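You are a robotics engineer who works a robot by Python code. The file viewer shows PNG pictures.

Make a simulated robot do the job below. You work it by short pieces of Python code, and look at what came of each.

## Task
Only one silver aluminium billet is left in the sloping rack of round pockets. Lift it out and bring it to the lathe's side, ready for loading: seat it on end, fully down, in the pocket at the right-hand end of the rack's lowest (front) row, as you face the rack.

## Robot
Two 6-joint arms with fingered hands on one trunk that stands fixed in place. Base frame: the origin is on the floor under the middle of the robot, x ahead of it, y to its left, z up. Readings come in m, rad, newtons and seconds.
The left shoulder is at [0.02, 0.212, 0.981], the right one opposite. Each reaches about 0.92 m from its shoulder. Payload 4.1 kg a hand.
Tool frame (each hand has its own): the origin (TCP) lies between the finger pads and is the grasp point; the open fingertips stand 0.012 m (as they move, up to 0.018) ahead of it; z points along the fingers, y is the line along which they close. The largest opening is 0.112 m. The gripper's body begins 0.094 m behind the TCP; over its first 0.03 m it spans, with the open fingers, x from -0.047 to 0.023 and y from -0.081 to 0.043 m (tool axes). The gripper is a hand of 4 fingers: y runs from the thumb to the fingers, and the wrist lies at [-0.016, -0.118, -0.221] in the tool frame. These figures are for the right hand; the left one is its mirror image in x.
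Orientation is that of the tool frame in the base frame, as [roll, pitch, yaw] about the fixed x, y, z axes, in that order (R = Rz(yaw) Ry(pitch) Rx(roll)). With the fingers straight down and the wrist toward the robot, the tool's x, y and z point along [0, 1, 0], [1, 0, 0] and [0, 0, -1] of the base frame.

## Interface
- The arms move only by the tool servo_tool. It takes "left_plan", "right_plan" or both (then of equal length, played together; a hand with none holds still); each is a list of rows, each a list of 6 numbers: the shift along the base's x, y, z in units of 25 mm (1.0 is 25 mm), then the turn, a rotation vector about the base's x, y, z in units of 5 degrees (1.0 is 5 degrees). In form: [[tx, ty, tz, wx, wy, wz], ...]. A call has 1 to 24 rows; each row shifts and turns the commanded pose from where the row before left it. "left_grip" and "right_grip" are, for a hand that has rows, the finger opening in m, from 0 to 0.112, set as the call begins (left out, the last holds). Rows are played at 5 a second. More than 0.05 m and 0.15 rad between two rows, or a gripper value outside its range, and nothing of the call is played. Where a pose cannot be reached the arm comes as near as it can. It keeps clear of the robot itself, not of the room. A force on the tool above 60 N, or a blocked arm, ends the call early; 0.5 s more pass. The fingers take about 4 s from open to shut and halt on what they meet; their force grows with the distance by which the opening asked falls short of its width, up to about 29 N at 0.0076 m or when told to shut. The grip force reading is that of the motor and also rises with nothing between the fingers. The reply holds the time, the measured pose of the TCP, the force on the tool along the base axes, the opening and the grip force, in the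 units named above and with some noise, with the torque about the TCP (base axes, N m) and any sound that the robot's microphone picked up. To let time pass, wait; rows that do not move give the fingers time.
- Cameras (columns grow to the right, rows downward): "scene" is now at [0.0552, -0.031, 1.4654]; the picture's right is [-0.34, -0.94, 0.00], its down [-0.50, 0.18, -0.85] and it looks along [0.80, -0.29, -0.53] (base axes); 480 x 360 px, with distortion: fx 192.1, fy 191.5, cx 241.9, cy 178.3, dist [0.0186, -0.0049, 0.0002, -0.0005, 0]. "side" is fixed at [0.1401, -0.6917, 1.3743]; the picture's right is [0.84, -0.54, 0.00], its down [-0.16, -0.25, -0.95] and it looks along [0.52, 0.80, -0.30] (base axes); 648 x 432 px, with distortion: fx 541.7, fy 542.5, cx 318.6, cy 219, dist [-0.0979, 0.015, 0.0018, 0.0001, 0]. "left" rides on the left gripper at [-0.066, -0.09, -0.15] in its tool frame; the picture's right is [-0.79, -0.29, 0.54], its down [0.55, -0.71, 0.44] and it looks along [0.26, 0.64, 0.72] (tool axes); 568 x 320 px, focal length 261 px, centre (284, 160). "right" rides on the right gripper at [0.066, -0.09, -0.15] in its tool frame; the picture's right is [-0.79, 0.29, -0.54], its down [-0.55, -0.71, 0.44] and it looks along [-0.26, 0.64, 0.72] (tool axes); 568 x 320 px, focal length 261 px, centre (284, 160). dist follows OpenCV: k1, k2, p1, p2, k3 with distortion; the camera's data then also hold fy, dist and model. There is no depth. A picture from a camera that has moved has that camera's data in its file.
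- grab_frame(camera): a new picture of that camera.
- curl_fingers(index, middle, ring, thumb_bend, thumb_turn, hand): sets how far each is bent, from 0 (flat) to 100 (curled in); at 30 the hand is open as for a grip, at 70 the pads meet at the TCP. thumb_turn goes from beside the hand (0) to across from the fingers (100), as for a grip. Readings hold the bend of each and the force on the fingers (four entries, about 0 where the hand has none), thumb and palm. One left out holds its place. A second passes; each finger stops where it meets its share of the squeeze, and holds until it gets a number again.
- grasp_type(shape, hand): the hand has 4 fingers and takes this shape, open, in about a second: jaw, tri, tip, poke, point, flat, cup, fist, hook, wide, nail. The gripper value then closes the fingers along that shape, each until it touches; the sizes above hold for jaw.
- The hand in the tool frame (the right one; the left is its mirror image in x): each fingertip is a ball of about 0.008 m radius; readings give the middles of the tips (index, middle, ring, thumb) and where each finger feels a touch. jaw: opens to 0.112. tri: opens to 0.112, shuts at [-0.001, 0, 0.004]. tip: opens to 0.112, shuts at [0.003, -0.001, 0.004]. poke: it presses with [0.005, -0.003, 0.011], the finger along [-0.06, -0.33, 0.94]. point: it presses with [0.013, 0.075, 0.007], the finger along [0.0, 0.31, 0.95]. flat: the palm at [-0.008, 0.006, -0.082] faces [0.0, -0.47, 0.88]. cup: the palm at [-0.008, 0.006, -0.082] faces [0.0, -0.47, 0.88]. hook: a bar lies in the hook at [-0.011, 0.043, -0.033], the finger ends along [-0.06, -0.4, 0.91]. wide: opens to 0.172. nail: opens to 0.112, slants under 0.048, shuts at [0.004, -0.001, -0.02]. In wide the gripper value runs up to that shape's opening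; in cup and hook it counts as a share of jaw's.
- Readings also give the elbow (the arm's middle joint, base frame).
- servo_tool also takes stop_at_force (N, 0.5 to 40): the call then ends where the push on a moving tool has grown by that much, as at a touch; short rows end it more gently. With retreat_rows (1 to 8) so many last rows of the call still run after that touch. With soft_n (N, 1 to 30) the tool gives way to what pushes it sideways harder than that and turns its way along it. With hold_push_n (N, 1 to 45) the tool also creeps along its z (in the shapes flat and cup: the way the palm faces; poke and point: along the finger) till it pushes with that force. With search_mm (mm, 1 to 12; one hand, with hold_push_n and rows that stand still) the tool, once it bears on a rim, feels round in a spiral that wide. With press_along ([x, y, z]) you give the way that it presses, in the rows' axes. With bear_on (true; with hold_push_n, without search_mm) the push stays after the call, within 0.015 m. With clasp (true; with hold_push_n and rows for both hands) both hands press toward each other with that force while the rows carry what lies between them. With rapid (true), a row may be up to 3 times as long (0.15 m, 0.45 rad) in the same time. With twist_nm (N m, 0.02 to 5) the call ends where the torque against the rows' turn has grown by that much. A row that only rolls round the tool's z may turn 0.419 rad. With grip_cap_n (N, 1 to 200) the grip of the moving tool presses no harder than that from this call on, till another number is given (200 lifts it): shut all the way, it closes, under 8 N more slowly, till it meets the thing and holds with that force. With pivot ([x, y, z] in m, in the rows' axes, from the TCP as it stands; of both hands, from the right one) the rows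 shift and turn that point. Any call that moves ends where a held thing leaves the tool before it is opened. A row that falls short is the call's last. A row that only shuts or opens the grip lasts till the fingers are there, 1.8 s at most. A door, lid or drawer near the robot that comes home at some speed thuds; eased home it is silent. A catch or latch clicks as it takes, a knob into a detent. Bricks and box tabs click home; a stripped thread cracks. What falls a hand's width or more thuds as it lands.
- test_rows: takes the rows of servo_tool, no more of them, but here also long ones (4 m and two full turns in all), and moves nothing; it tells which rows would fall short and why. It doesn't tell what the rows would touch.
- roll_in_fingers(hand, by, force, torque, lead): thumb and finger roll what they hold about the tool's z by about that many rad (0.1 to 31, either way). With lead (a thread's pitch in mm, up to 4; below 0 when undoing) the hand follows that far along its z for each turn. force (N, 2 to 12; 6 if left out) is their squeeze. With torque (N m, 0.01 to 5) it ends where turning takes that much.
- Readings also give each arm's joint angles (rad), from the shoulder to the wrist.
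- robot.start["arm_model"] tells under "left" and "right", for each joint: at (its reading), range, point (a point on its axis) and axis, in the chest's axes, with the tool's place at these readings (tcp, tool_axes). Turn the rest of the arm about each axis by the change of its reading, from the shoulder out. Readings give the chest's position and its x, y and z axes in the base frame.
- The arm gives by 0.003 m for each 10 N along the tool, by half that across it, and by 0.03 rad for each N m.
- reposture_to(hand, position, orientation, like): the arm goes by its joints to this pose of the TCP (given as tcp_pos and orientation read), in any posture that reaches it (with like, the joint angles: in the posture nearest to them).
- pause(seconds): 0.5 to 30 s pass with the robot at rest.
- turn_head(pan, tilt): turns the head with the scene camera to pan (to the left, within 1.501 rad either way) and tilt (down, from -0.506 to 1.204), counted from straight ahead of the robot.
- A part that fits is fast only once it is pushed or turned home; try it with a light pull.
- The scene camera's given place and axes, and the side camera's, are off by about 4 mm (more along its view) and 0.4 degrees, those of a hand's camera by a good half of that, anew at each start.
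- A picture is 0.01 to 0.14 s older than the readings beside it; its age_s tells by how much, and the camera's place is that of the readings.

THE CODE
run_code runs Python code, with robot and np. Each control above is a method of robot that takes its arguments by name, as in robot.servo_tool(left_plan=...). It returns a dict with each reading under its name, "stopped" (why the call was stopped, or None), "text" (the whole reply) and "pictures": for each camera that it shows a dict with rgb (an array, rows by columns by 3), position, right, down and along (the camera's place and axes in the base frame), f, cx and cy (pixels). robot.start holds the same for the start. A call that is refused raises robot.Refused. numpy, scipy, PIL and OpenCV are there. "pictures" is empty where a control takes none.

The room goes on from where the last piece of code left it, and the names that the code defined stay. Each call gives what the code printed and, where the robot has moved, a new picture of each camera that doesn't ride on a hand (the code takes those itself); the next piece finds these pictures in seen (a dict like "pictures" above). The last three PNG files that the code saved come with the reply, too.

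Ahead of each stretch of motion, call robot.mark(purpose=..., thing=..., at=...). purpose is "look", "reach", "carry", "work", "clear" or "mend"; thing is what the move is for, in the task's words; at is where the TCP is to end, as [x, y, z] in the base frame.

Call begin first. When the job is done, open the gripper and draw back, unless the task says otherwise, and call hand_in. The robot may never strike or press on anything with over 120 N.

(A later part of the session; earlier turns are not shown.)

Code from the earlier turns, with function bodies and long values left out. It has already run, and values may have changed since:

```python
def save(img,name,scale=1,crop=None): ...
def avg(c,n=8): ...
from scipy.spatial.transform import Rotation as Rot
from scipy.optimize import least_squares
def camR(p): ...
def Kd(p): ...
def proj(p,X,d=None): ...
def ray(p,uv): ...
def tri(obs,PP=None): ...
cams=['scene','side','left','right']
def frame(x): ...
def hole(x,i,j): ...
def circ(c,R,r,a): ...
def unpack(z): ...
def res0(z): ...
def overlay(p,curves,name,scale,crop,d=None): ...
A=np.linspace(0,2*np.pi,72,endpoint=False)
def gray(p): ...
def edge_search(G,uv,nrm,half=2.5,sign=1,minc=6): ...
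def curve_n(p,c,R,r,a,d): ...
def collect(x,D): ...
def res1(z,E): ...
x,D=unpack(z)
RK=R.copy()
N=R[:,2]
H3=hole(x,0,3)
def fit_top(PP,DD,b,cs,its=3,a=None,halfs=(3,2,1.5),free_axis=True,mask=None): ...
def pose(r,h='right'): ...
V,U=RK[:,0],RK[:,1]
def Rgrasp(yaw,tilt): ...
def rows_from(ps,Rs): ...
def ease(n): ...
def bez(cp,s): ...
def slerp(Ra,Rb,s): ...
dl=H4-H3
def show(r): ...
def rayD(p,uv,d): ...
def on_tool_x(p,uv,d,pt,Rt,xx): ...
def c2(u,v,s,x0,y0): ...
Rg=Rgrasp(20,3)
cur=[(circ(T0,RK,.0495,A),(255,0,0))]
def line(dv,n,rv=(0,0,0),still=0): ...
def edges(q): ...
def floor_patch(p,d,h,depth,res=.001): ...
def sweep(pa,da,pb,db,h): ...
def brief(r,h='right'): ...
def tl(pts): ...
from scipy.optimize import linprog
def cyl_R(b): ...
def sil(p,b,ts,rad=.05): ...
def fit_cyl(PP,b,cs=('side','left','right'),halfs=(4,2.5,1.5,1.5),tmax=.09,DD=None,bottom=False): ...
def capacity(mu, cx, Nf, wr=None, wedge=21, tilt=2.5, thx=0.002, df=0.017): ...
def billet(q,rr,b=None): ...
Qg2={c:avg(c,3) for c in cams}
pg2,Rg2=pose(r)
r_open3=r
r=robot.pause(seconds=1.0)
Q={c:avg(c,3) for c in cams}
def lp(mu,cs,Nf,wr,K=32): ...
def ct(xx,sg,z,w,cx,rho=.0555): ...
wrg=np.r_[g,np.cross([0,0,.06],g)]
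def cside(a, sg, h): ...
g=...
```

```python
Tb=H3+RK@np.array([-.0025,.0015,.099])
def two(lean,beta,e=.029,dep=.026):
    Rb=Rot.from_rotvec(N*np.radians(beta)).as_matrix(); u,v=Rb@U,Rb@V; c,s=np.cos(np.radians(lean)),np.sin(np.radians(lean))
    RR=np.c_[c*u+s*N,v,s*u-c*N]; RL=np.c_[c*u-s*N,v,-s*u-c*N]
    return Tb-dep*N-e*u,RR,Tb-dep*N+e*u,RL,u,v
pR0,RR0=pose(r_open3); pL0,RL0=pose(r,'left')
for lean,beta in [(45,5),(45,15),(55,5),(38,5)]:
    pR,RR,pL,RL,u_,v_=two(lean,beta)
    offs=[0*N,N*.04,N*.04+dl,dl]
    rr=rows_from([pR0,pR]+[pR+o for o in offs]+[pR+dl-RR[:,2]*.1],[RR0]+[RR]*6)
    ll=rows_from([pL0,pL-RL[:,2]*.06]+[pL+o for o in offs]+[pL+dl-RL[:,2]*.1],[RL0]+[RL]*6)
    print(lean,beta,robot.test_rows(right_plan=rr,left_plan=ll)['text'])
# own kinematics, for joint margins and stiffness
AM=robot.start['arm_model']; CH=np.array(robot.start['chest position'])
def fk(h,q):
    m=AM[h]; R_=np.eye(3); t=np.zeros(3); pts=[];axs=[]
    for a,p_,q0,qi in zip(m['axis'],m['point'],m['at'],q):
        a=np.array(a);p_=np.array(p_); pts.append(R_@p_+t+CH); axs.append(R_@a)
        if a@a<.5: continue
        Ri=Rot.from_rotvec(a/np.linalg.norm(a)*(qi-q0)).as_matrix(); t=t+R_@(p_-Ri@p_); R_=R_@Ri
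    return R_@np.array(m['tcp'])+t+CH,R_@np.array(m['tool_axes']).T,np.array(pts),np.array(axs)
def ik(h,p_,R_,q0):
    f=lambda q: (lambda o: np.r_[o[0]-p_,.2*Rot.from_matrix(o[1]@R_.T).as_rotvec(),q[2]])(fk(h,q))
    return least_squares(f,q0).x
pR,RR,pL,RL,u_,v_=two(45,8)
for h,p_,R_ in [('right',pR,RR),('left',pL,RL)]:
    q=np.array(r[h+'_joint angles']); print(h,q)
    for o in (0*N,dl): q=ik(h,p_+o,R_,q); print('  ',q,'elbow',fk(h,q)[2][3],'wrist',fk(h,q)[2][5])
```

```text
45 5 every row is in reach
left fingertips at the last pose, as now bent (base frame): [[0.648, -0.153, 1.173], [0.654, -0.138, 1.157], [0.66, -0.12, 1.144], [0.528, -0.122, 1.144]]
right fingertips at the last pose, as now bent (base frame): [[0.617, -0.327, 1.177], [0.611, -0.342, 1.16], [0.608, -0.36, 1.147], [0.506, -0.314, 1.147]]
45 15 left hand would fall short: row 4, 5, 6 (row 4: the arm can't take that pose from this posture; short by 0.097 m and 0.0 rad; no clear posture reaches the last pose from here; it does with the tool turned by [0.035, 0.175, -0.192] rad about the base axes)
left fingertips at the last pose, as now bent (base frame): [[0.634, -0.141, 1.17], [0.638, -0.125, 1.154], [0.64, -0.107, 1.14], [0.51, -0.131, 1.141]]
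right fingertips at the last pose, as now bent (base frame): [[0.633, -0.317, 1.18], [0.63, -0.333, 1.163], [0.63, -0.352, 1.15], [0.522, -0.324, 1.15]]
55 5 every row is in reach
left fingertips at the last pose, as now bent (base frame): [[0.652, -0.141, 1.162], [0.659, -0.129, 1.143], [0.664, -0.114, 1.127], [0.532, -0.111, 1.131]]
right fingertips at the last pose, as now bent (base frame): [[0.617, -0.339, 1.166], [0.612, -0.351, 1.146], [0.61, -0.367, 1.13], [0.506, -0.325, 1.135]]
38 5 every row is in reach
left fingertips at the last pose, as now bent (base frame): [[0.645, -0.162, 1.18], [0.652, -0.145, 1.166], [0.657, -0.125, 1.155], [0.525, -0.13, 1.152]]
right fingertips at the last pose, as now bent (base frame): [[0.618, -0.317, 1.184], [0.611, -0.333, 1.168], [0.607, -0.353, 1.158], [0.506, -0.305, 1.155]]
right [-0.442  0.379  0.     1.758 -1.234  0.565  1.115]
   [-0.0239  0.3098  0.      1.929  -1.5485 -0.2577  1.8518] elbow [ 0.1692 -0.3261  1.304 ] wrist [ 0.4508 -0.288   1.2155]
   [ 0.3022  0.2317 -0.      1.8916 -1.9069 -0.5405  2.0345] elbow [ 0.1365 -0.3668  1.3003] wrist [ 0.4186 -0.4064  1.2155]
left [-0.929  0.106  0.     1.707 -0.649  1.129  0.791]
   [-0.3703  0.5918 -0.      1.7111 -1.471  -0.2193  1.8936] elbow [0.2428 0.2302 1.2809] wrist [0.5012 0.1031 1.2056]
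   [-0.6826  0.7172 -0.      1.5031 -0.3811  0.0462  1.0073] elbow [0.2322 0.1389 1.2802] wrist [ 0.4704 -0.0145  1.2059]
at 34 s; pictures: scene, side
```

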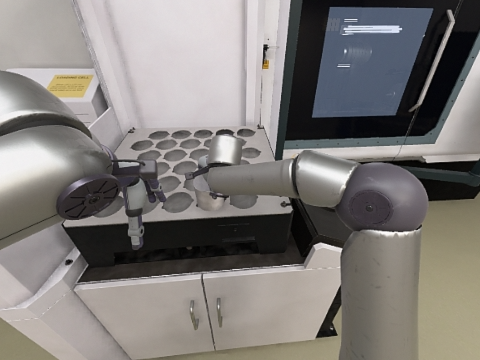

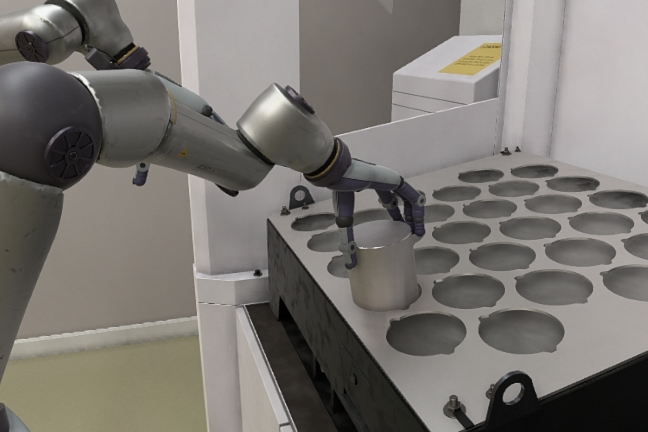

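```python
def jac(h,q):
    p_,R_,pts,axs=fk(h,q); k=[0,1,3,4,5,6]
    return np.array([np.r_[np.cross(axs[i],p_-pts[i]),axs[i]] for i in k]).T
def track(h,q,poses):
    out=[];q=np.array(q,float);k=[0,1,3,4,5,6]
    for p_,R_ in poses:
        for it in range(30):
            o=fk(h,q); e=np.r_[p_-o[0],.3*Rot.from_matrix(R_@o[1].T).as_rotvec()]
            if np.linalg.norm(e)<1e-4: break
            J=jac(h,q);J[3:]*=.3; dq=np.linalg.solve(J.T@J+1e-5*np.eye(6),J.T@e); q[k]+=dq*min(1,.15/np.abs(dq).max())
        J=jac(h,q);J[3:]*=.3
        out.append(np.r_[q,np.linalg.svd(J)[1][-1]*np.sign(np.linalg.det(J)),np.linalg.norm(e)])
    return np.array(out)
def hand_pose(h,lean,beta,tilt=0,e=.029,dep=.026):
    Rb=Rot.from_rotvec(N*np.radians(beta)).as_matrix(); u,v=Rb@U,Rb@V; sg=1 if h=='right' else -1
    c,s=np.cos(np.radians(lean)),sg*np.sin(np.radians(lean))
    return Tb-dep*N-sg*e*u, Rot.from_rotvec(-u*np.radians(tilt)).as_matrix()@np.c_[c*u+s*N,v,s*u-c*N]
for h,pp,R00 in [('left',pL0,RL0),('right',pR0,RR0)]:
    for beta in (-15,-5,5,15):
        for lean in (20,30,40,50,65):
            p_,R_=hand_pose(h,lean,beta)
            a=track(h,r[h+'_joint angles'],[(pp+(p_-pp)*s,slerp(R00,R_,s)) for s in np.linspace(0,1,11)])
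            b_=track(h,a[-1,:7],[(p_,R_)]+[(p_+N*.035+dl*s,R_) for s in np.linspace(0,1,6)]+[(p_+dl,R_)])
            print(h,beta,lean,'approach sv %.3f..%.3f'%(a[:,7].min(),a[:,7].max()),'carry sv %.3f..%.3f'%(b_[:,7].min(),b_[:,7].max()),'q5 %.2f %.2f q6 %.2f %.2f'%(b_[0,4],b_[-1,4],b_[0,5],b_[-1,5]),'err %.4f'%max(a[:,8].max(),b_[:,8].max()))
```

```text
left -15 20 approach sv -0.100..-0.064 carry sv -0.064..-0.044 q5 0.01 -0.15 q6 0.76 0.73 err 0.0000
left -15 30 approach sv -0.100..-0.065 carry sv -0.065..-0.049 q5 0.25 0.11 q6 0.84 0.74 err 0.0000
left -15 40 approach sv -0.100..-0.062 carry sv -0.062..-0.053 q5 0.47 0.36 q6 0.92 0.77 err 0.0001
left -15 50 approach sv -0.100..-0.060 carry sv -0.062..-0.053 q5 0.66 0.60 q6 1.01 0.82 err 0.0001
left -15 65 approach sv -0.100..-0.057 carry sv -0.061..-0.052 q5 0.92 0.93 q6 1.12 0.91 err 0.0001
left -5 20 approach sv -0.100..-0.059 carry sv -0.062..-0.048 q5 -0.22 -0.44 q6 0.56 0.56 err 0.0000
left -5 30 approach sv -0.100..-0.066 carry sv -0.076..-0.056 q5 0.11 -0.14 q6 0.58 0.49 err 0.0000
left -5 40 approach sv -0.100..-0.071 carry sv -0.082..-0.073 q5 0.43 0.23 q6 0.64 0.48 err 0.0000
left -5 50 approach sv -0.100..-0.075 carry sv -0.077..-0.068 q5 0.70 0.61 q6 0.71 0.52 err 0.0001
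left -5 65 approach sv -0.100..-0.077 carry sv -0.077..-0.065 q5 1.04 1.09 q6 0.84 0.64 err 0.0001
left 5 20 approach sv -0.100..-0.039 carry sv -0.050..-0.039 q5 -0.61 -0.80 q6 0.43 0.51 err 0.0000
left 5 30 approach sv -0.100..-0.041 carry sv -0.052..-0.026 q5 -0.23 -0.70 q6 0.35 0.31 err 0.0001
left 5 40 approach sv -0.100..-0.051 carry sv -0.063..-0.019 q5 0.28 -0.29 q6 0.37 0.19 err 0.0001
left 5 50 approach sv -0.100..-0.057 carry sv -0.065..-0.038 q5 0.73 0.51 q6 0.45 0.24 err 0.0001
left 5 65 approach sv -0.100..-0.064 carry sv -0.066..-0.044 q5 1.24 1.36 q6 0.62 0.42 err 0.0000
left 15 20 approach sv -0.100..-0.036 carry sv -0.049..-0.036 q5 -1.04 -1.07 q6 0.43 0.57 err 0.0000
left 15 30 approach sv -0.100..-0.015 carry sv -0.033..-0.015 q5 -1.19 -1.34 q6 0.20 0.33 err 0.0001
left 15 40 approach sv -0.100..0.003 carry sv -0.018..0.003 q5 -0.68 -2.23 q6 0.04 0.11 err 0.0102
left 15 50 approach sv -0.100..-0.019 carry sv -0.031..-0.002 q5 0.71 0.28 q6 0.18 -0.02 err 0.0384
left 15 65 approach sv -0.100..-0.038 carry sv -0.044..-0.021 q5 1.58 1.98 q6 0.44 0.30 err 0.0001
right -15 20 approach sv 0.052..0.058 carry sv 0.041..0.062 q5 -1.48 -1.49 q6 0.61 0.42 err 0.0000
right -15 30 approach sv 0.042..0.052 carry sv 0.017..0.044 q5 -1.84 -2.03 q6 0.41 0.15 err 0.0000
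right -15 40 approach sv 0.030..0.052 carry sv -0.002..0.031 q5 -2.57 -2.49 q6 0.25 -0.03 err 0.0335
right -15 50 approach sv 0.008..0.052 carry sv -0.002..0.019 q5 -3.55 -5.11 q6 0.18 0.16 err 0.0179
right -15 65 approach sv -0.065..0.052 carry sv -0.067..-0.050 q5 -6.34 -6.94 q6 -0.56 -0.63 err 0.0281
right -5 20 approach sv 0.044..0.052 carry sv 0.030..0.051 q5 -1.39 -1.19 q6 0.47 0.31 err 0.0001
right -5 30 approach sv 0.024..0.052 carry sv 0.009..0.029 q5 -1.75 -1.06 q6 0.23 0.11 err 0.0001
right -5 40 approach sv -0.001..0.052 carry sv -0.019..-0.001 q5 -2.97 -1.25 q6 -0.02 -0.15 err 0.0200
right -5 50 approach sv 0.003..0.052 carry sv -0.039..0.002 q5 -2.95 -1.18 q6 0.00 -0.37 err 0.0778
right -5 65 approach sv -0.063..0.052 carry sv -0.070..-0.053 q5 -0.58 -1.14 q6 -0.54 -0.70 err 0.0143
right 5 20 approach sv 0.034..0.052 carry sv 0.034..0.047 q5 -1.10 -0.60 q6 0.38 0.34 err 0.0000
right 5 30 approach sv 0.016..0.052 carry sv 0.016..0.051 q5 -0.95 -0.00 q6 0.19 0.36 err 0.0001
right 5 40 approach sv 0.013..0.052 carry sv 0.023..0.063 q5 -0.02 0.51 q6 0.18 0.47 err 0.0001
right 5 50 approach sv 0.015..0.052 carry sv 0.042..0.074 q5 0.77 0.87 q6 0.32 0.61 err 0.0001
right 5 65 approach sv 0.017..0.060 carry sv 0.059..0.087 q5 1.37 1.23 q6 0.58 0.84 err 0.0001
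right 15 20 approach sv 0.040..0.052 carry sv 0.040..0.065 q5 -0.59 -0.15 q6 0.41 0.49 err 0.0000
right 15 30 approach sv 0.036..0.052 carry sv 0.048..0.079 q5 -0.11 0.25 q6 0.40 0.59 err 0.0000
right 15 40 approach sv 0.035..0.063 carry sv 0.063..0.093 q5 0.36 0.56 q6 0.47 0.71 err 0.0001
right 15 50 approach sv 0.033..0.071 carry sv 0.071..0.095 q5 0.74 0.80 q6 0.57 0.84 err 0.0001
right 15 65 approach sv 0.032..0.081 carry sv 0.081..0.098 q5 1.13 1.08 q6 0.76 1.03 err 0.0000
at 34 s; pictures: none, as the robot has not moved
```

```python
pR,RR=hand_pose('right',55,12,2,e=.031,dep=.027); pL,RL=hand_pose('left',55,0,2,e=.031,dep=.027)
sm=lambda s: (lambda t:3*t*t-2*t**3)(np.clip(s,0,1))
n=24; PR=[];PL=[]
Rmid=hand_pose('right',55,22,2)[1]
for i in range(n+1):
    s=sm((i-4)/16); PR.append((pR0+(pR-pR0)*s, slerp(RR0,slerp(Rmid,RR,s**2),s)))
    s=sm((i-3)/21); PL.append((bez([pL0,pL0+[.12,.02,0],pL-RL[:,2]*.11,pL],s), slerp(RL0,RL,sm((i-3)/17))))
rr=rows_from(*zip(*PR)); ll=rows_from(*zip(*PL))
a=track('right',r['right_joint angles'],PR); b_=track('left',r['left_joint angles'],PL)
print(np.abs(np.diff(a[:,:7],axis=0)).max(0)*5,a[:,7].min(),a[-1]); print(np.abs(np.diff(b_[:,:7],axis=0)).max(0)*5,b_[:,7].max(),b_[-1])
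sph=np.array([[.012,.066,.002,.009],[-.011,.066,.003,.009],[-.034,.066,0,.009],[0,-.068,.008,.011],[.012,.05,-.04,.011],[0,-.047,-.057,.014],[.005,.03,-.088,.02],[-.005,-.03,-.115,.03],[.07,-.097,-.16,.032],[-.016,-.07,-.155,.045],[-.016,-.118,-.221,.085]])
for i in range(0,n+1,2):
    XR=PR[i][0]+sph[:,:3]@PR[i][1].T; XL=PL[i][0]+(sph[:,:3]*[-1,1,1])@PL[i][1].T
    d=np.linalg.norm(XR[:,None]-XL[None],axis=2)-sph[:,3][:,None]-sph[:,3][None]
    Y=(XL-Tb)@RK; db=np.hypot(np.maximum(np.hypot(Y[:,0],Y[:,1])-.05,0),np.maximum(Y[:,2],0))-sph[:,3]
    print(i,'hands %.3f'%d.min(),np.unravel_index(d.argmin(),d.shape),'left to billet %.3f'%db.min(),db.argmin())
print(robot.test_rows(right_plan=rr,left_plan=ll)['text'])
offs=[0*N,N*.04,N*.04+dl*.5,N*.04+dl,dl]
print(robot.test_rows(right_plan=rows_from([pR0,PR[12][0]]+[pR+o for o in offs]+[pR+dl-RR[:,2]*.1],[RR0,PR[12][1]]+[RR]*6),left_plan=rows_from([pL0,PL[12][0]]+[pL+o for o in offs]+[pL+dl-RL[:,2]*.1],[RL0,PL[12][1]]+[RL]*6))['text'])
```

```text
[0.2551 0.0438 0.     0.3009 1.3966 0.2377 1.159 ] 0.03581891622748902 [ 0.0028  0.406   0.      1.4689  0.9909  0.5629 -0.5654  0.0652  0.0001]
[0.3349 0.3006 0.     0.3033 0.7583 0.2993 0.5632] -0.0694063601274324 [-0.3274  0.7195  0.      1.1661  0.9304  0.6112 -0.4213 -0.0694  0.    ]
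0 hands 0.038 (np.int64(8), np.int64(0)) left to billet 0.174 0
2 hands 0.038 (np.int64(8), np.int64(0)) left to billet 0.174 0
4 hands 0.038 (np.int64(8), np.int64(0)) left to billet 0.172 0
6 hands 0.045 (np.int64(8), np.int64(0)) left to billet 0.163 0
8 hands 0.070 (np.int64(8), np.int64(0)) left to billet 0.145 0
10 hands 0.109 (np.int64(8), np.int64(0)) left to billet 0.123 0
12 hands 0.142 (np.int64(4), np.int64(0)) left to billet 0.099 0
14 hands 0.121 (np.int64(0), np.int64(0)) left to billet 0.074 0
16 hands 0.093 (np.int64(0), np.int64(0)) left to billet 0.052 0
18 hands 0.066 (np.int64(0), np.int64(0)) left to billet 0.032 0
20 hands 0.040 (np.int64(0), np.int64(0)) left to billet 0.018 0
22 hands 0.020 (np.int64(0), np.int64(0)) left to billet 0.013 0
24 hands 0.013 (np.int64(0), np.int64(0)) left to billet 0.010 0
every row is in reach
left fingertips at the last pose, as now bent (base frame): [[0.68, -0.11, 1.108], [0.688, -0.098, 1.09], [0.696, -0.083, 1.074], [0.564, -0.07, 1.073]]
right fingertips at the last pose, as now bent (base frame): [[0.676, -0.138, 1.11], [0.673, -0.151, 1.09], [0.674, -0.167, 1.075], [0.565, -0.137, 1.075]]
every row is in reach
left fingertips at the last pose, as now bent (base frame): [[0.658, -0.146, 1.164], [0.666, -0.135, 1.146], [0.673, -0.12, 1.13], [0.542, -0.106, 1.129]]
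right fingertips at the last pose, as now bent (base frame): [[0.627, -0.335, 1.169], [0.625, -0.348, 1.149], [0.625, -0.364, 1.134], [0.517, -0.335, 1.134]]
at 34 s; pictures: scene, side
```

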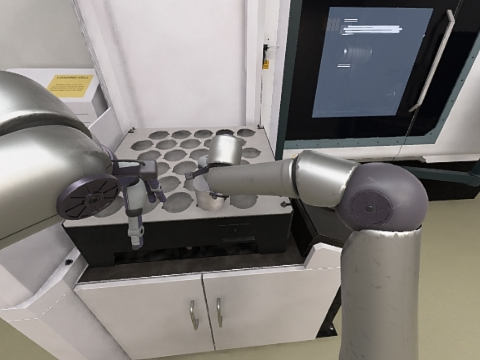

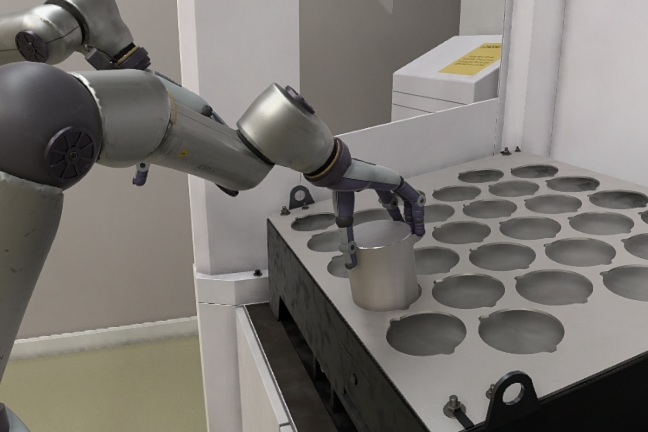

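```python
def show2(r,off=np.zeros(3),full=True):
    print('t',r['t'],'stopped',r['stopped'],[ (k,r[k]) for k in r if 'sound' in k or 'heard' in k])
    for h,pp,R_ in (('right',pR,RR),('left',pL,RL)):
        p_,Rm=pose(r,h)
        print(h,'dpos',RK.T@(p_-pp-off),'drot',np.round(np.degrees(RK.T@Rot.from_matrix(Rm@R_.T).as_rotvec()),2),'F(V,U,N)',np.round(RK.T@np.array(r[h+'_ft_force']),1),'T',np.round(RK.T@np.array(r[h+'_ft_torque']),2),'ff',r[h+'_finger forces'],'gap',r[h+'_finger_gap'])
        if full: print('   tips',r[h+'_fingertips'],'\n   touch',r.get(h+'_touch'),'\n   q',r[h+'_joint angles'])
    print('sum F base',np.array(r['left_ft_force'])+r['right_ft_force'])
robot.mark(purpose='reach',thing='silver aluminium billet',at=[float(v) for v in pL])
r=robot.servo_tool(right_plan=rr,left_plan=ll,right_grip=0.128); show2(r); r_two=r
Q={c:avg(c,4) for c in cams}; Qtwo=Q
cur=[(circ(Tb,RK,.0495,A),(255,0,0))]
overlay(Q['side'],cur,'side.png',5,(260,120,520,360),D['side'])
overlay(Q['right'],cur,'right.png',2,(0,0,568,320),D['right'])
overlay(Q['left'],cur,'left.png',2,(0,0,568,320),D['left'])
```

```text
t 39.6 stopped None []
right dpos [ 0.0009  0.0002 -0.001 ] drot [ 0.13  0.1  -0.4 ] F(V,U,N) [ 0.2 -0.6  0.4] T [-0.    0.03 -0.01] ff [0.1, 0.1, 0.0, 0.0, 0.0, 0.0] gap 0.1299
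   tips [[0.014, 0.0705, -0.001], [-0.0109, 0.072, -0.0003], [-0.0348, 0.0719, -0.0048], [-0.0005, -0.0717, -0.003]] 
   touch None 
   q [0.0, 0.41, 0.0, 1.468, 0.997, 0.553, -0.565]
left dpos [ 0.0012 -0.0002 -0.0007] drot [-0.23 -0.14  0.05] F(V,U,N) [ 0.2 -0.3  0.6] T [ 0.02  0.01 -0.01] ff [0.1, 0.0, 0.0, 0.0, 0.0, 0.0] gap 0.1119
   tips [[-0.0119, 0.0634, 0.0034], [0.0111, 0.0636, 0.0041], [0.0338, 0.0644, 0.0004], [0.0002, -0.0641, 0.0018]] 
   touch None 
   q [-0.325, 0.724, 0.0, 1.162, 0.939, 0.611, -0.429]
sum F base [ 0.  -0.9  1. ]
at 40 s; pictures: scene, side, side.png, right.png, left.png
```

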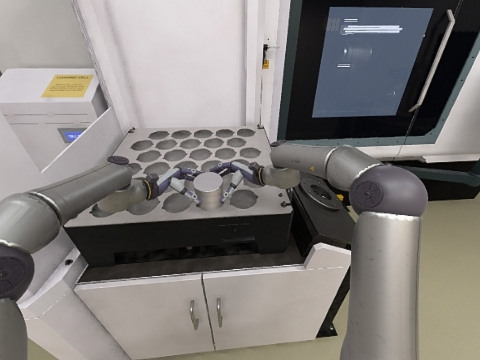

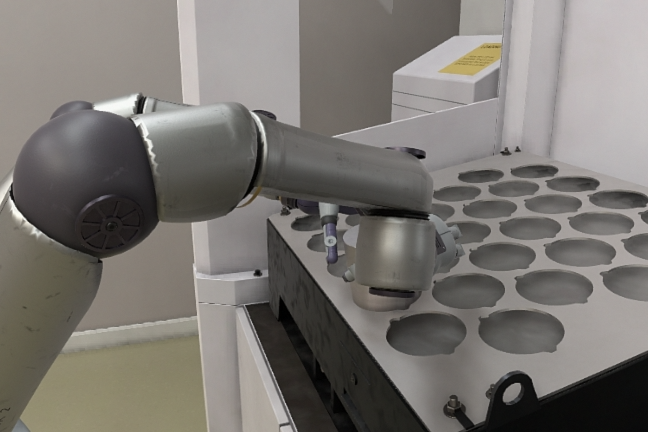

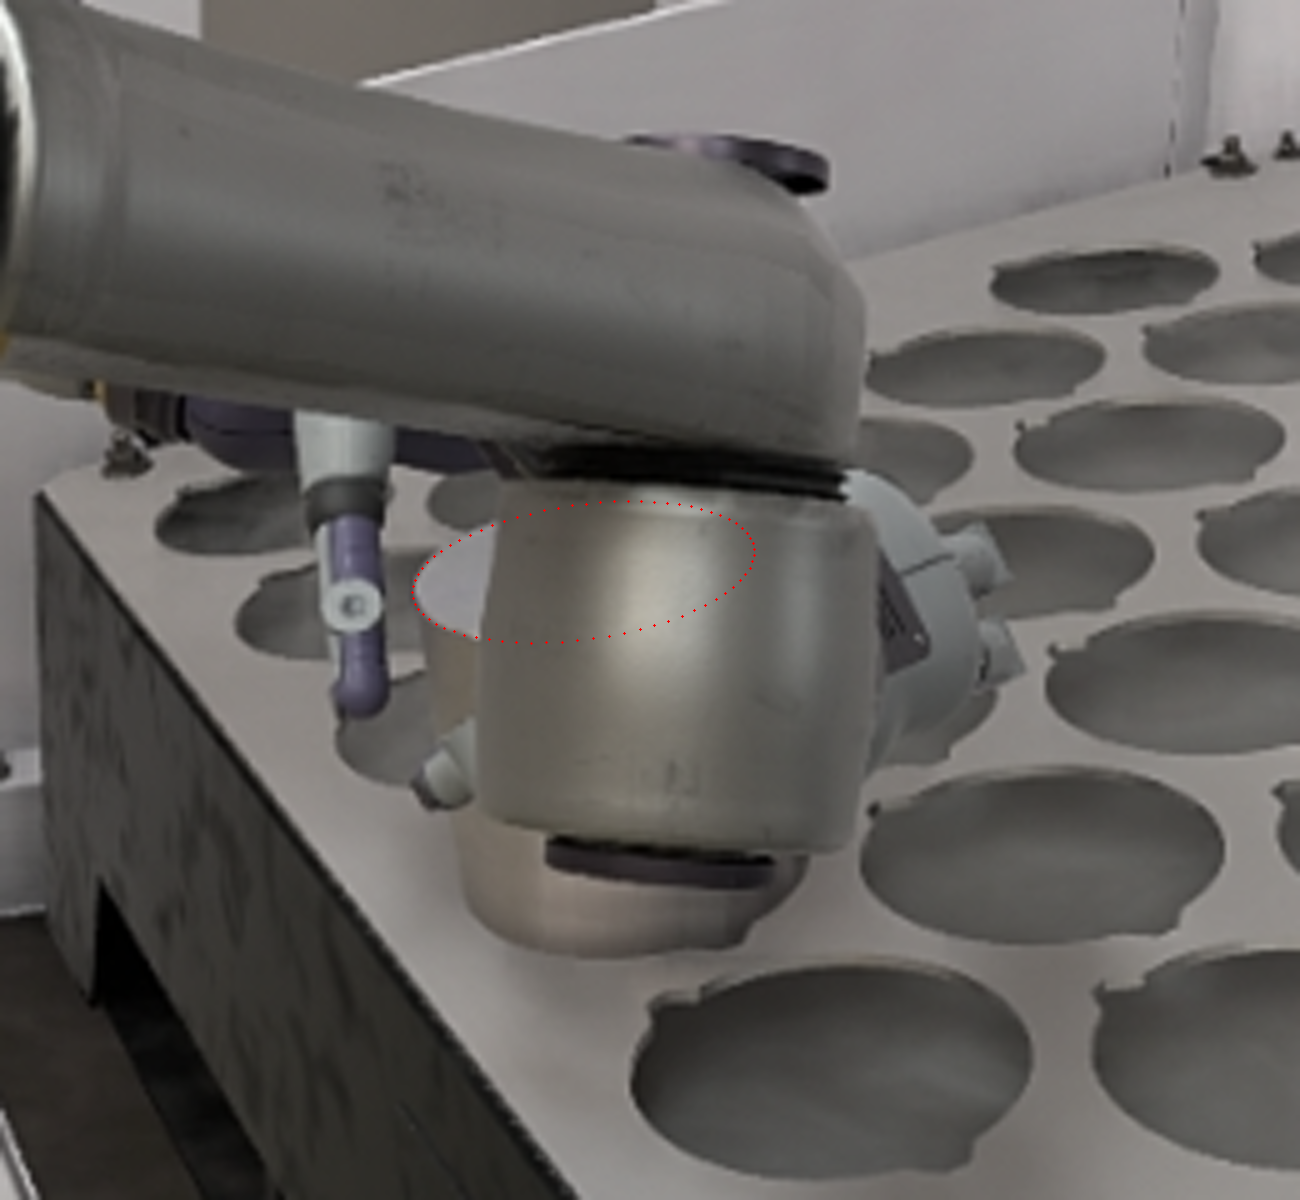

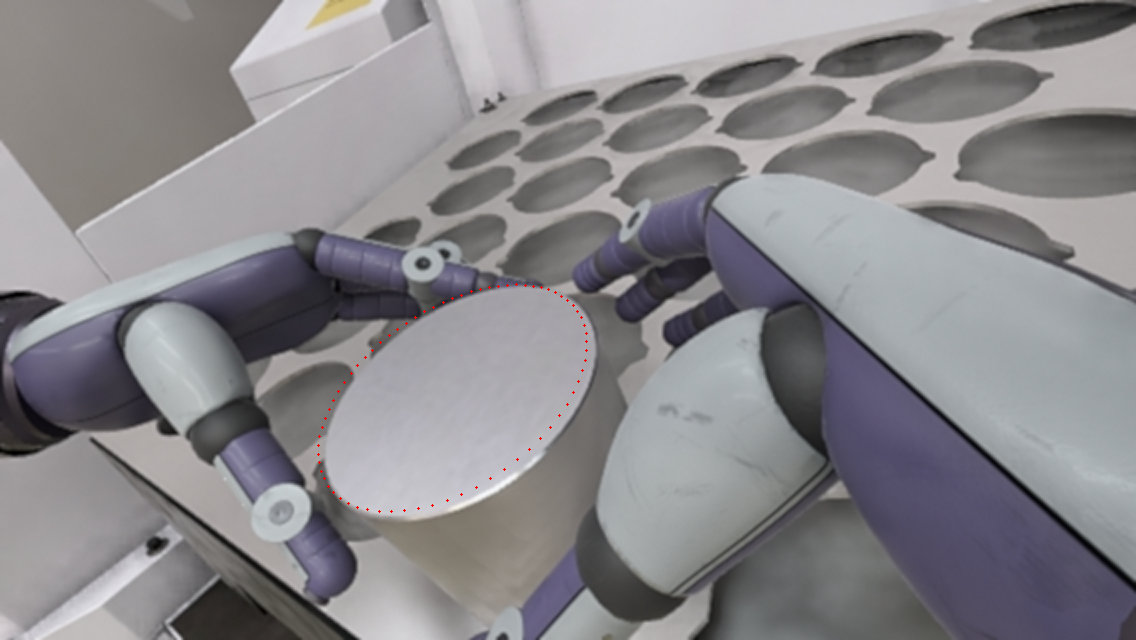

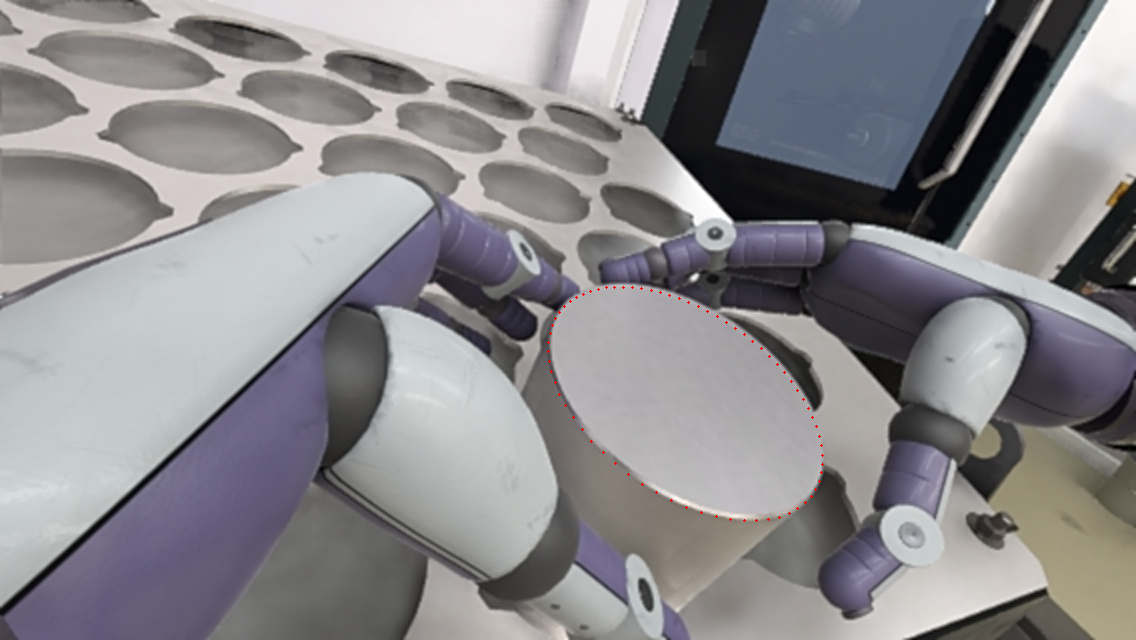

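```python
Z=[0]*6
uc=Rot.from_rotvec(N*np.radians(6)).as_matrix()@U
r=robot.servo_tool(right_plan=[Z],left_plan=[Z],right_grip=0.104,left_grip=0.104); show2(r)
r=robot.servo_tool(right_plan=[Z]*4+line(uc*.003,3),left_plan=[Z]*4+line(-uc*.003,3),right_grip=0.0,left_grip=0.0); show2(r)
Q={c:avg(c,3) for c in cams}
overlay(Q['right'],cur,'right.png',2,(0,0,568,320),D['right'])
overlay(Q['left'],cur,'left.png',2,(0,0,568,320),D['left'])
overlay(Q['scene'],cur,'scene.png',8,(140,140,290,230),D['scene'])
```

```text
t 41.3 stopped None []
right dpos [ 0.0008  0.0003 -0.0009] drot [ 0.13  0.1  -0.4 ] F(V,U,N) [-0.5  0.2 -0.4] T [-0.03  0.04  0.02] ff [0.0, 0.0, 0.0, 0.1, 0.1, 0.1] gap 0.1023
   tips [[0.0121, 0.0604, 0.0041], [-0.011, 0.0594, 0.0044], [-0.0344, 0.0601, 0.0009], [-0.0003, -0.0602, 0.0029]] 
   touch None 
   q [0.0, 0.41, 0.0, 1.468, 0.997, 0.553, -0.565]
left dpos [ 0.0011 -0.0001 -0.0005] drot [-0.2  -0.14  0.16] F(V,U,N) [-0.  -0.3 -0.1] T [ 0.   -0.01 -0.01] ff [0.0, 0.0, 0.0, 0.1, 0.0, 0.1] gap 0.1048
   tips [[-0.0124, 0.0608, 0.0051], [0.0108, 0.0608, 0.0054], [0.0338, 0.0599, -0.0003], [0.0004, -0.0609, 0.003]] 
   touch None 
   q [-0.325, 0.724, 0.0, 1.164, 0.939, 0.611, -0.431]
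sum F base [-0.4  0.  -0.6]
t 44.2 stopped None []
right dpos [ 0.0003 -0.0002 -0.0001] drot [-0.06  0.33 -0.47] F(V,U,N) [ -3.1 -10.3  -0.4] T [-0.06  0.21 -0.02] ff [13.8, 8.0, 0.0, 0.1, 25.8, 0.0] gap 0.0797
   tips [[0.0107, 0.0511, 0.0046], [-0.0109, 0.043, 0.0038], [-0.0318, 0.042, -0.0002], [-0.0013, -0.0485, 0.0047]] 
   touch [[0.0114, 0.0455, 0.0067], [-0.0089, 0.0396, 0.0066], None, [0.0009, -0.0431, 0.006]] 
   q [-0.002, 0.407, 0.0, 1.47, 0.984, 0.552, -0.552]
left dpos [ 0.0005 -0.0023 -0.0002] drot [-0.03 -0.19  0.19] F(V,U,N) [-2.4  5.4  0.8] T [0.04 0.09 0.06] ff [1.3, 2.9, 0.0, 0.0, 5.0, 0.0] gap 0.084
   tips [[-0.0109, 0.054, 0.005], [0.0117, 0.0446, 0.0043], [0.0319, 0.0453, -0.0005], [0.0017, -0.0487, 0.0033]] 
   touch [[-0.0124, 0.0483, 0.007], [0.0088, 0.0402, 0.007], None, [0.0001, -0.0429, 0.0061]] 
   q [-0.328, 0.723, 0.0, 1.166, 0.937, 0.606, -0.426]
sum F base [-6.6 -3.2 -0.5]
at 44 s; pictures: scene, side, right.png, left.png, scene.png
```

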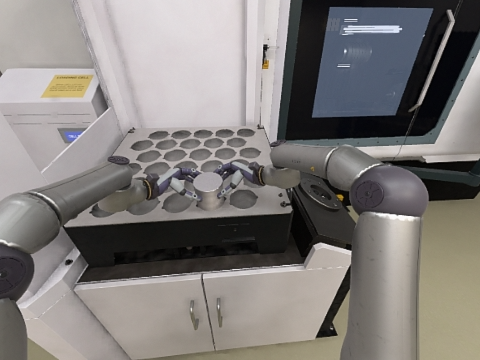

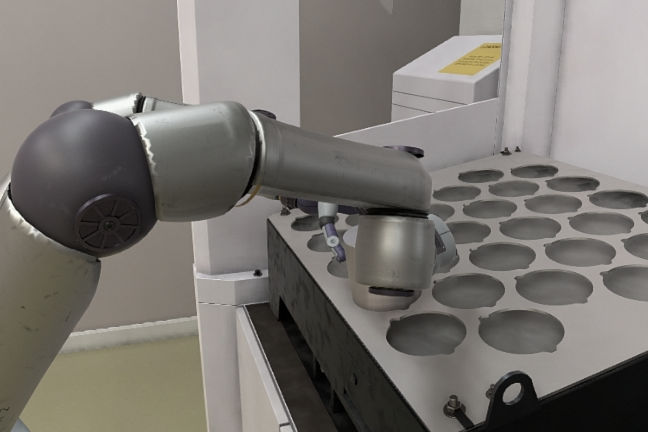

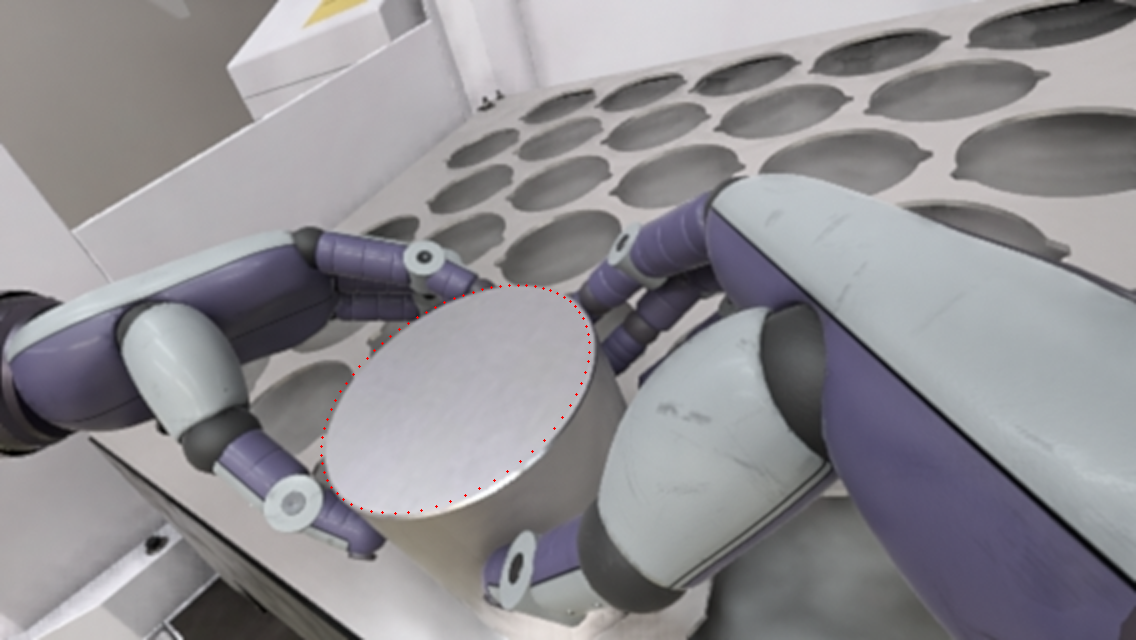

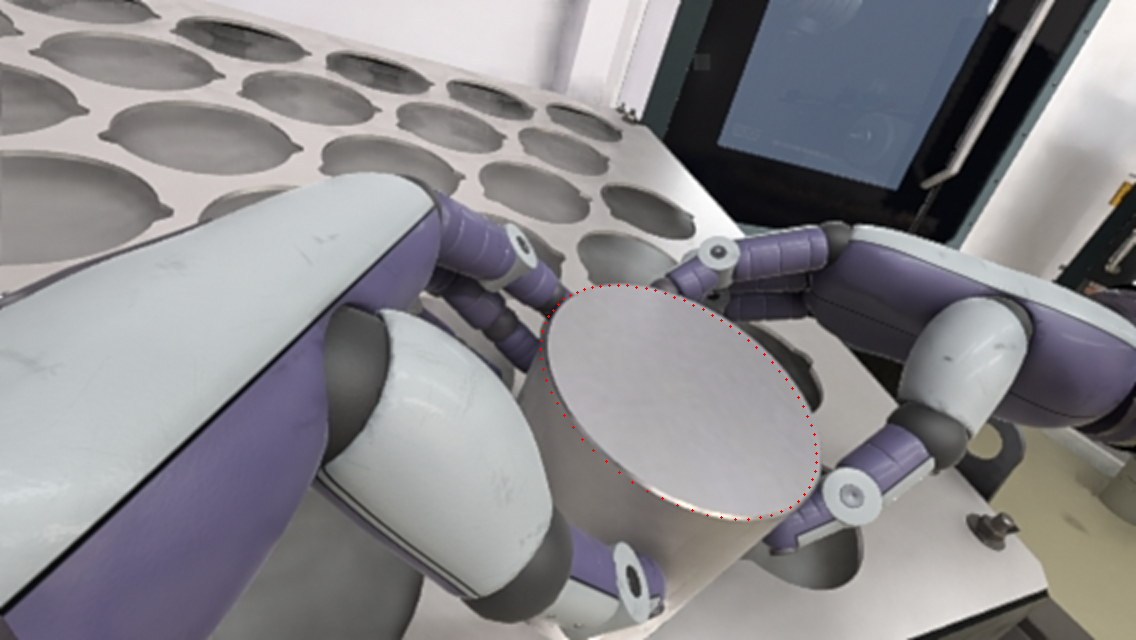

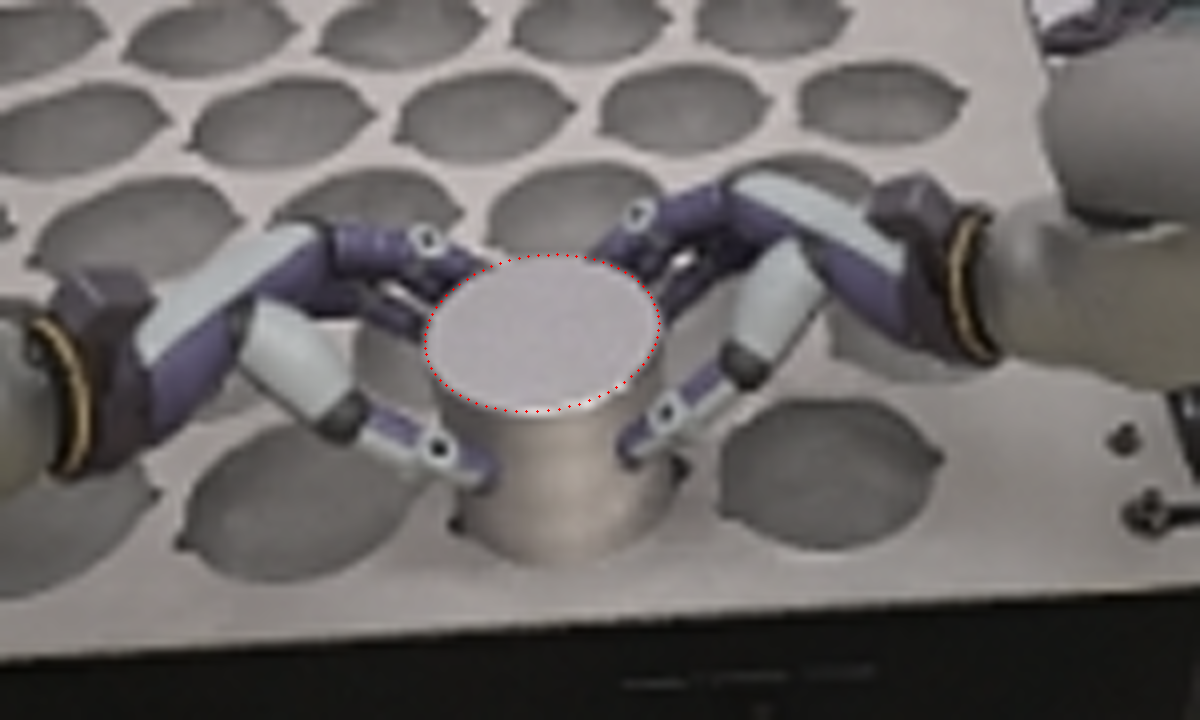

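```python
r=robot.servo_tool(right_plan=line(uc*.003,4)+[Z],left_plan=line(-uc*.003,4)+[Z]); show2(r); print(r['left_grasp_force'],r['right_grasp_force'])
```

```text
t 45.4 stopped None []
right dpos [ 0.0012  0.0016 -0.    ] drot [-0.28  0.47 -0.56] F(V,U,N) [ -0.9 -12.3  -0.7] T [-0.1   0.28  0.05] ff [14.6, 9.1, 0.0, 0.0, 27.4, 0.0] gap 0.0797
   tips [[0.0107, 0.0511, 0.0046], [-0.0109, 0.043, 0.0038], [-0.0318, 0.042, -0.0002], [-0.0013, -0.0485, 0.0047]] 
   touch [[0.0119, 0.046, 0.0061], [-0.0094, 0.0389, 0.0062], None, [0.0008, -0.0434, 0.0056]] 
   q [-0.007, 0.407, 0.0, 1.47, 0.974, 0.546, -0.538]
left dpos [ 0.0013 -0.0023  0.0005] drot [ 0.03 -0.18  0.19] F(V,U,N) [-2.3  8.5  0.5] T [ 0.03  0.04 -0.03] ff [0.9, 3.2, 0.0, 0.0, 6.2, 0.0] gap 0.0831
   tips [[-0.0109, 0.054, 0.005], [0.0117, 0.0446, 0.0043], [0.0319, 0.0453, -0.0005], [0.0022, -0.0509, 0.0026]] 
   touch [[-0.0123, 0.0468, 0.007], [0.0093, 0.0398, 0.0074], None, [-0.0001, -0.0441, 0.0053]] 
   q [-0.33, 0.724, 0.0, 1.162, 0.932, 0.604, -0.421]
sum F base [-4.  -2.9 -0.7]
6.1 28.8
at 45 s; pictures: scene, side
```

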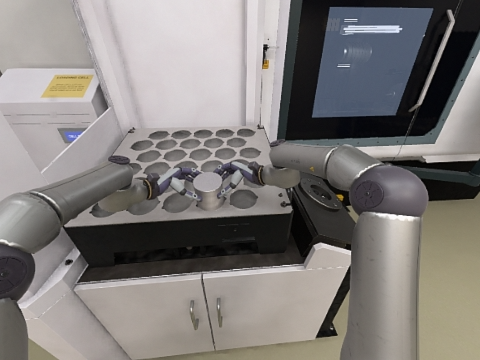

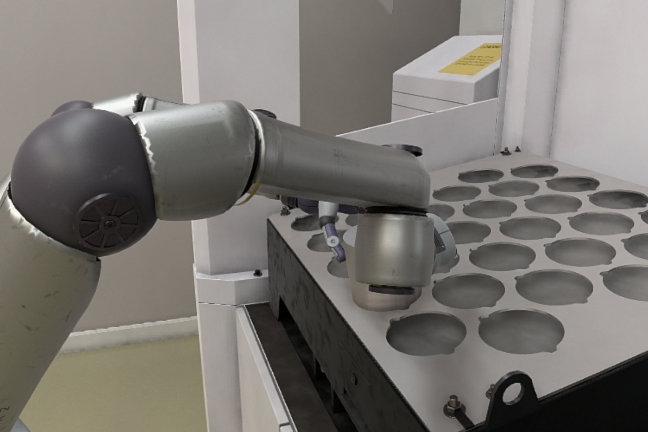

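```python
r=robot.servo_tool(left_plan=[Z]*4,left_grip=0.06); show2(r); print(r['left_grasp_force'],r['right_grasp_force']); print([l for l in r['text'].split('\n') if not l.startswith(('left_','right_','chest','head','t:'))])
```

```text
t 46.4 stopped None []
right dpos [ 0.0012  0.0015 -0.0001] drot [-0.33  0.23 -0.43] F(V,U,N) [ -1.3 -12.7   0.8] T [-0.07  0.22  0.06] ff [14.7, 8.7, 0.1, 0.0, 27.5, 0.0] gap 0.0797
   tips [[0.0107, 0.0511, 0.0046], [-0.0109, 0.043, 0.0038], [-0.0318, 0.042, -0.0002], [-0.0013, -0.0485, 0.0047]] 
   touch [[0.0128, 0.0461, 0.0061], [-0.0092, 0.0386, 0.0064], None, [-0.0004, -0.0432, 0.007]] 
   q [-0.005, 0.407, 0.0, 1.468, 0.974, 0.548, -0.541]
left dpos [ 0.0013 -0.0022  0.0004] drot [ 0.01 -0.18  0.08] F(V,U,N) [-2.4  7.6  1.3] T [ 0.06  0.07 -0.05] ff [1.0, 3.2, 0.0, 0.0, 6.3, 0.0] gap 0.0836
   tips [[-0.0109, 0.054, 0.005], [0.0117, 0.0446, 0.0043], [0.0319, 0.0453, -0.0005], [0.0013, -0.05, 0.0025]] 
   touch [[-0.0129, 0.0467, 0.007], [0.0083, 0.0402, 0.0076], None, [0.0003, -0.0436, 0.0055]] 
   q [-0.33, 0.724, 0.0, 1.161, 0.932, 0.606, -0.422]
sum F base [-5.2 -3.9  1.5]
5.6 29.2
["left joints allow a turn about the tool's z of: [1.222, -1.396]"]
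at 46 s; pictures: scene, side
```

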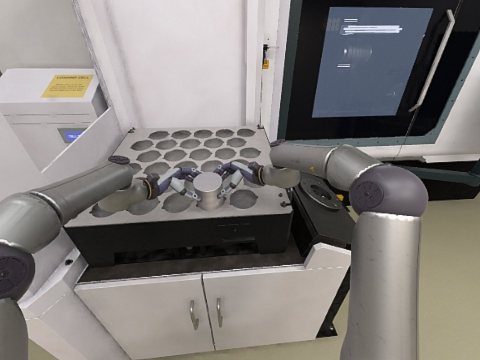

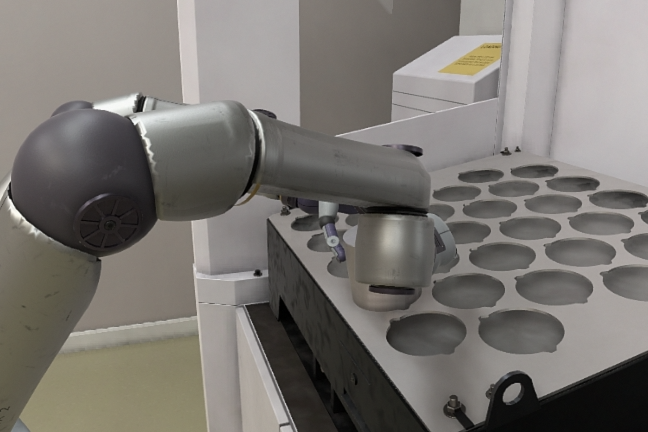

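```python
r=robot.curl_fingers(index=70,middle=70,thumb_bend=70,hand='left'); show2(r); print(r['left_grasp_force'],r['right_grasp_force'])
Q={c:avg(c,3) for c in cams}
overlay(Q['right'],cur,'right.png',2,(0,0,568,320),D['right'])
overlay(Q['scene'],cur,'scene.png',8,(140,140,290,230),D['scene'])
```

```text
t 47.3 stopped None []
right dpos [ 0.0013  0.0013 -0.0002] drot [-0.29  0.29 -0.39] F(V,U,N) [ -1.7 -13.    0.6] T [-0.08  0.12  0.08] ff [14.5, 8.4, 0.0, 0.0, 27.4, 0.1] gap 0.0797
   tips [[0.0107, 0.0511, 0.0046], [-0.0109, 0.043, 0.0038], [-0.0318, 0.042, -0.0002], [-0.0013, -0.0485, 0.0047]] 
   touch [[0.0117, 0.0465, 0.006], [-0.008, 0.0389, 0.0066], None, [0.0005, -0.0431, 0.0055]] 
   q [-0.005, 0.407, 0.0, 1.468, 0.976, 0.548, -0.545]
left dpos [ 0.0021 -0.0009 -0.0007] drot [ 0.18 -0.39  0.34] F(V,U,N) [-2.7  9.9  0.8] T [-0.   -0.15  0.  ] ff [3.9, 8.2, 0.1, 0.0, 13.3, 0.0] gap 0.0873
   tips [[-0.011, 0.0506, 0.0037], [0.0109, 0.0449, 0.0053], [0.0319, 0.0453, -0.0005], [0.0013, -0.05, 0.0025]] 
   touch [[-0.0118, 0.0458, 0.0062], [0.0087, 0.039, 0.0079], None, [0.0, -0.0447, 0.0052]] 
   q [-0.328, 0.724, 0.0, 1.162, 0.935, 0.6, -0.429]
sum F base [-5.2 -1.8  0.6]
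12.6 28.9
at 47 s; pictures: scene, side, right.png, scene.png
```

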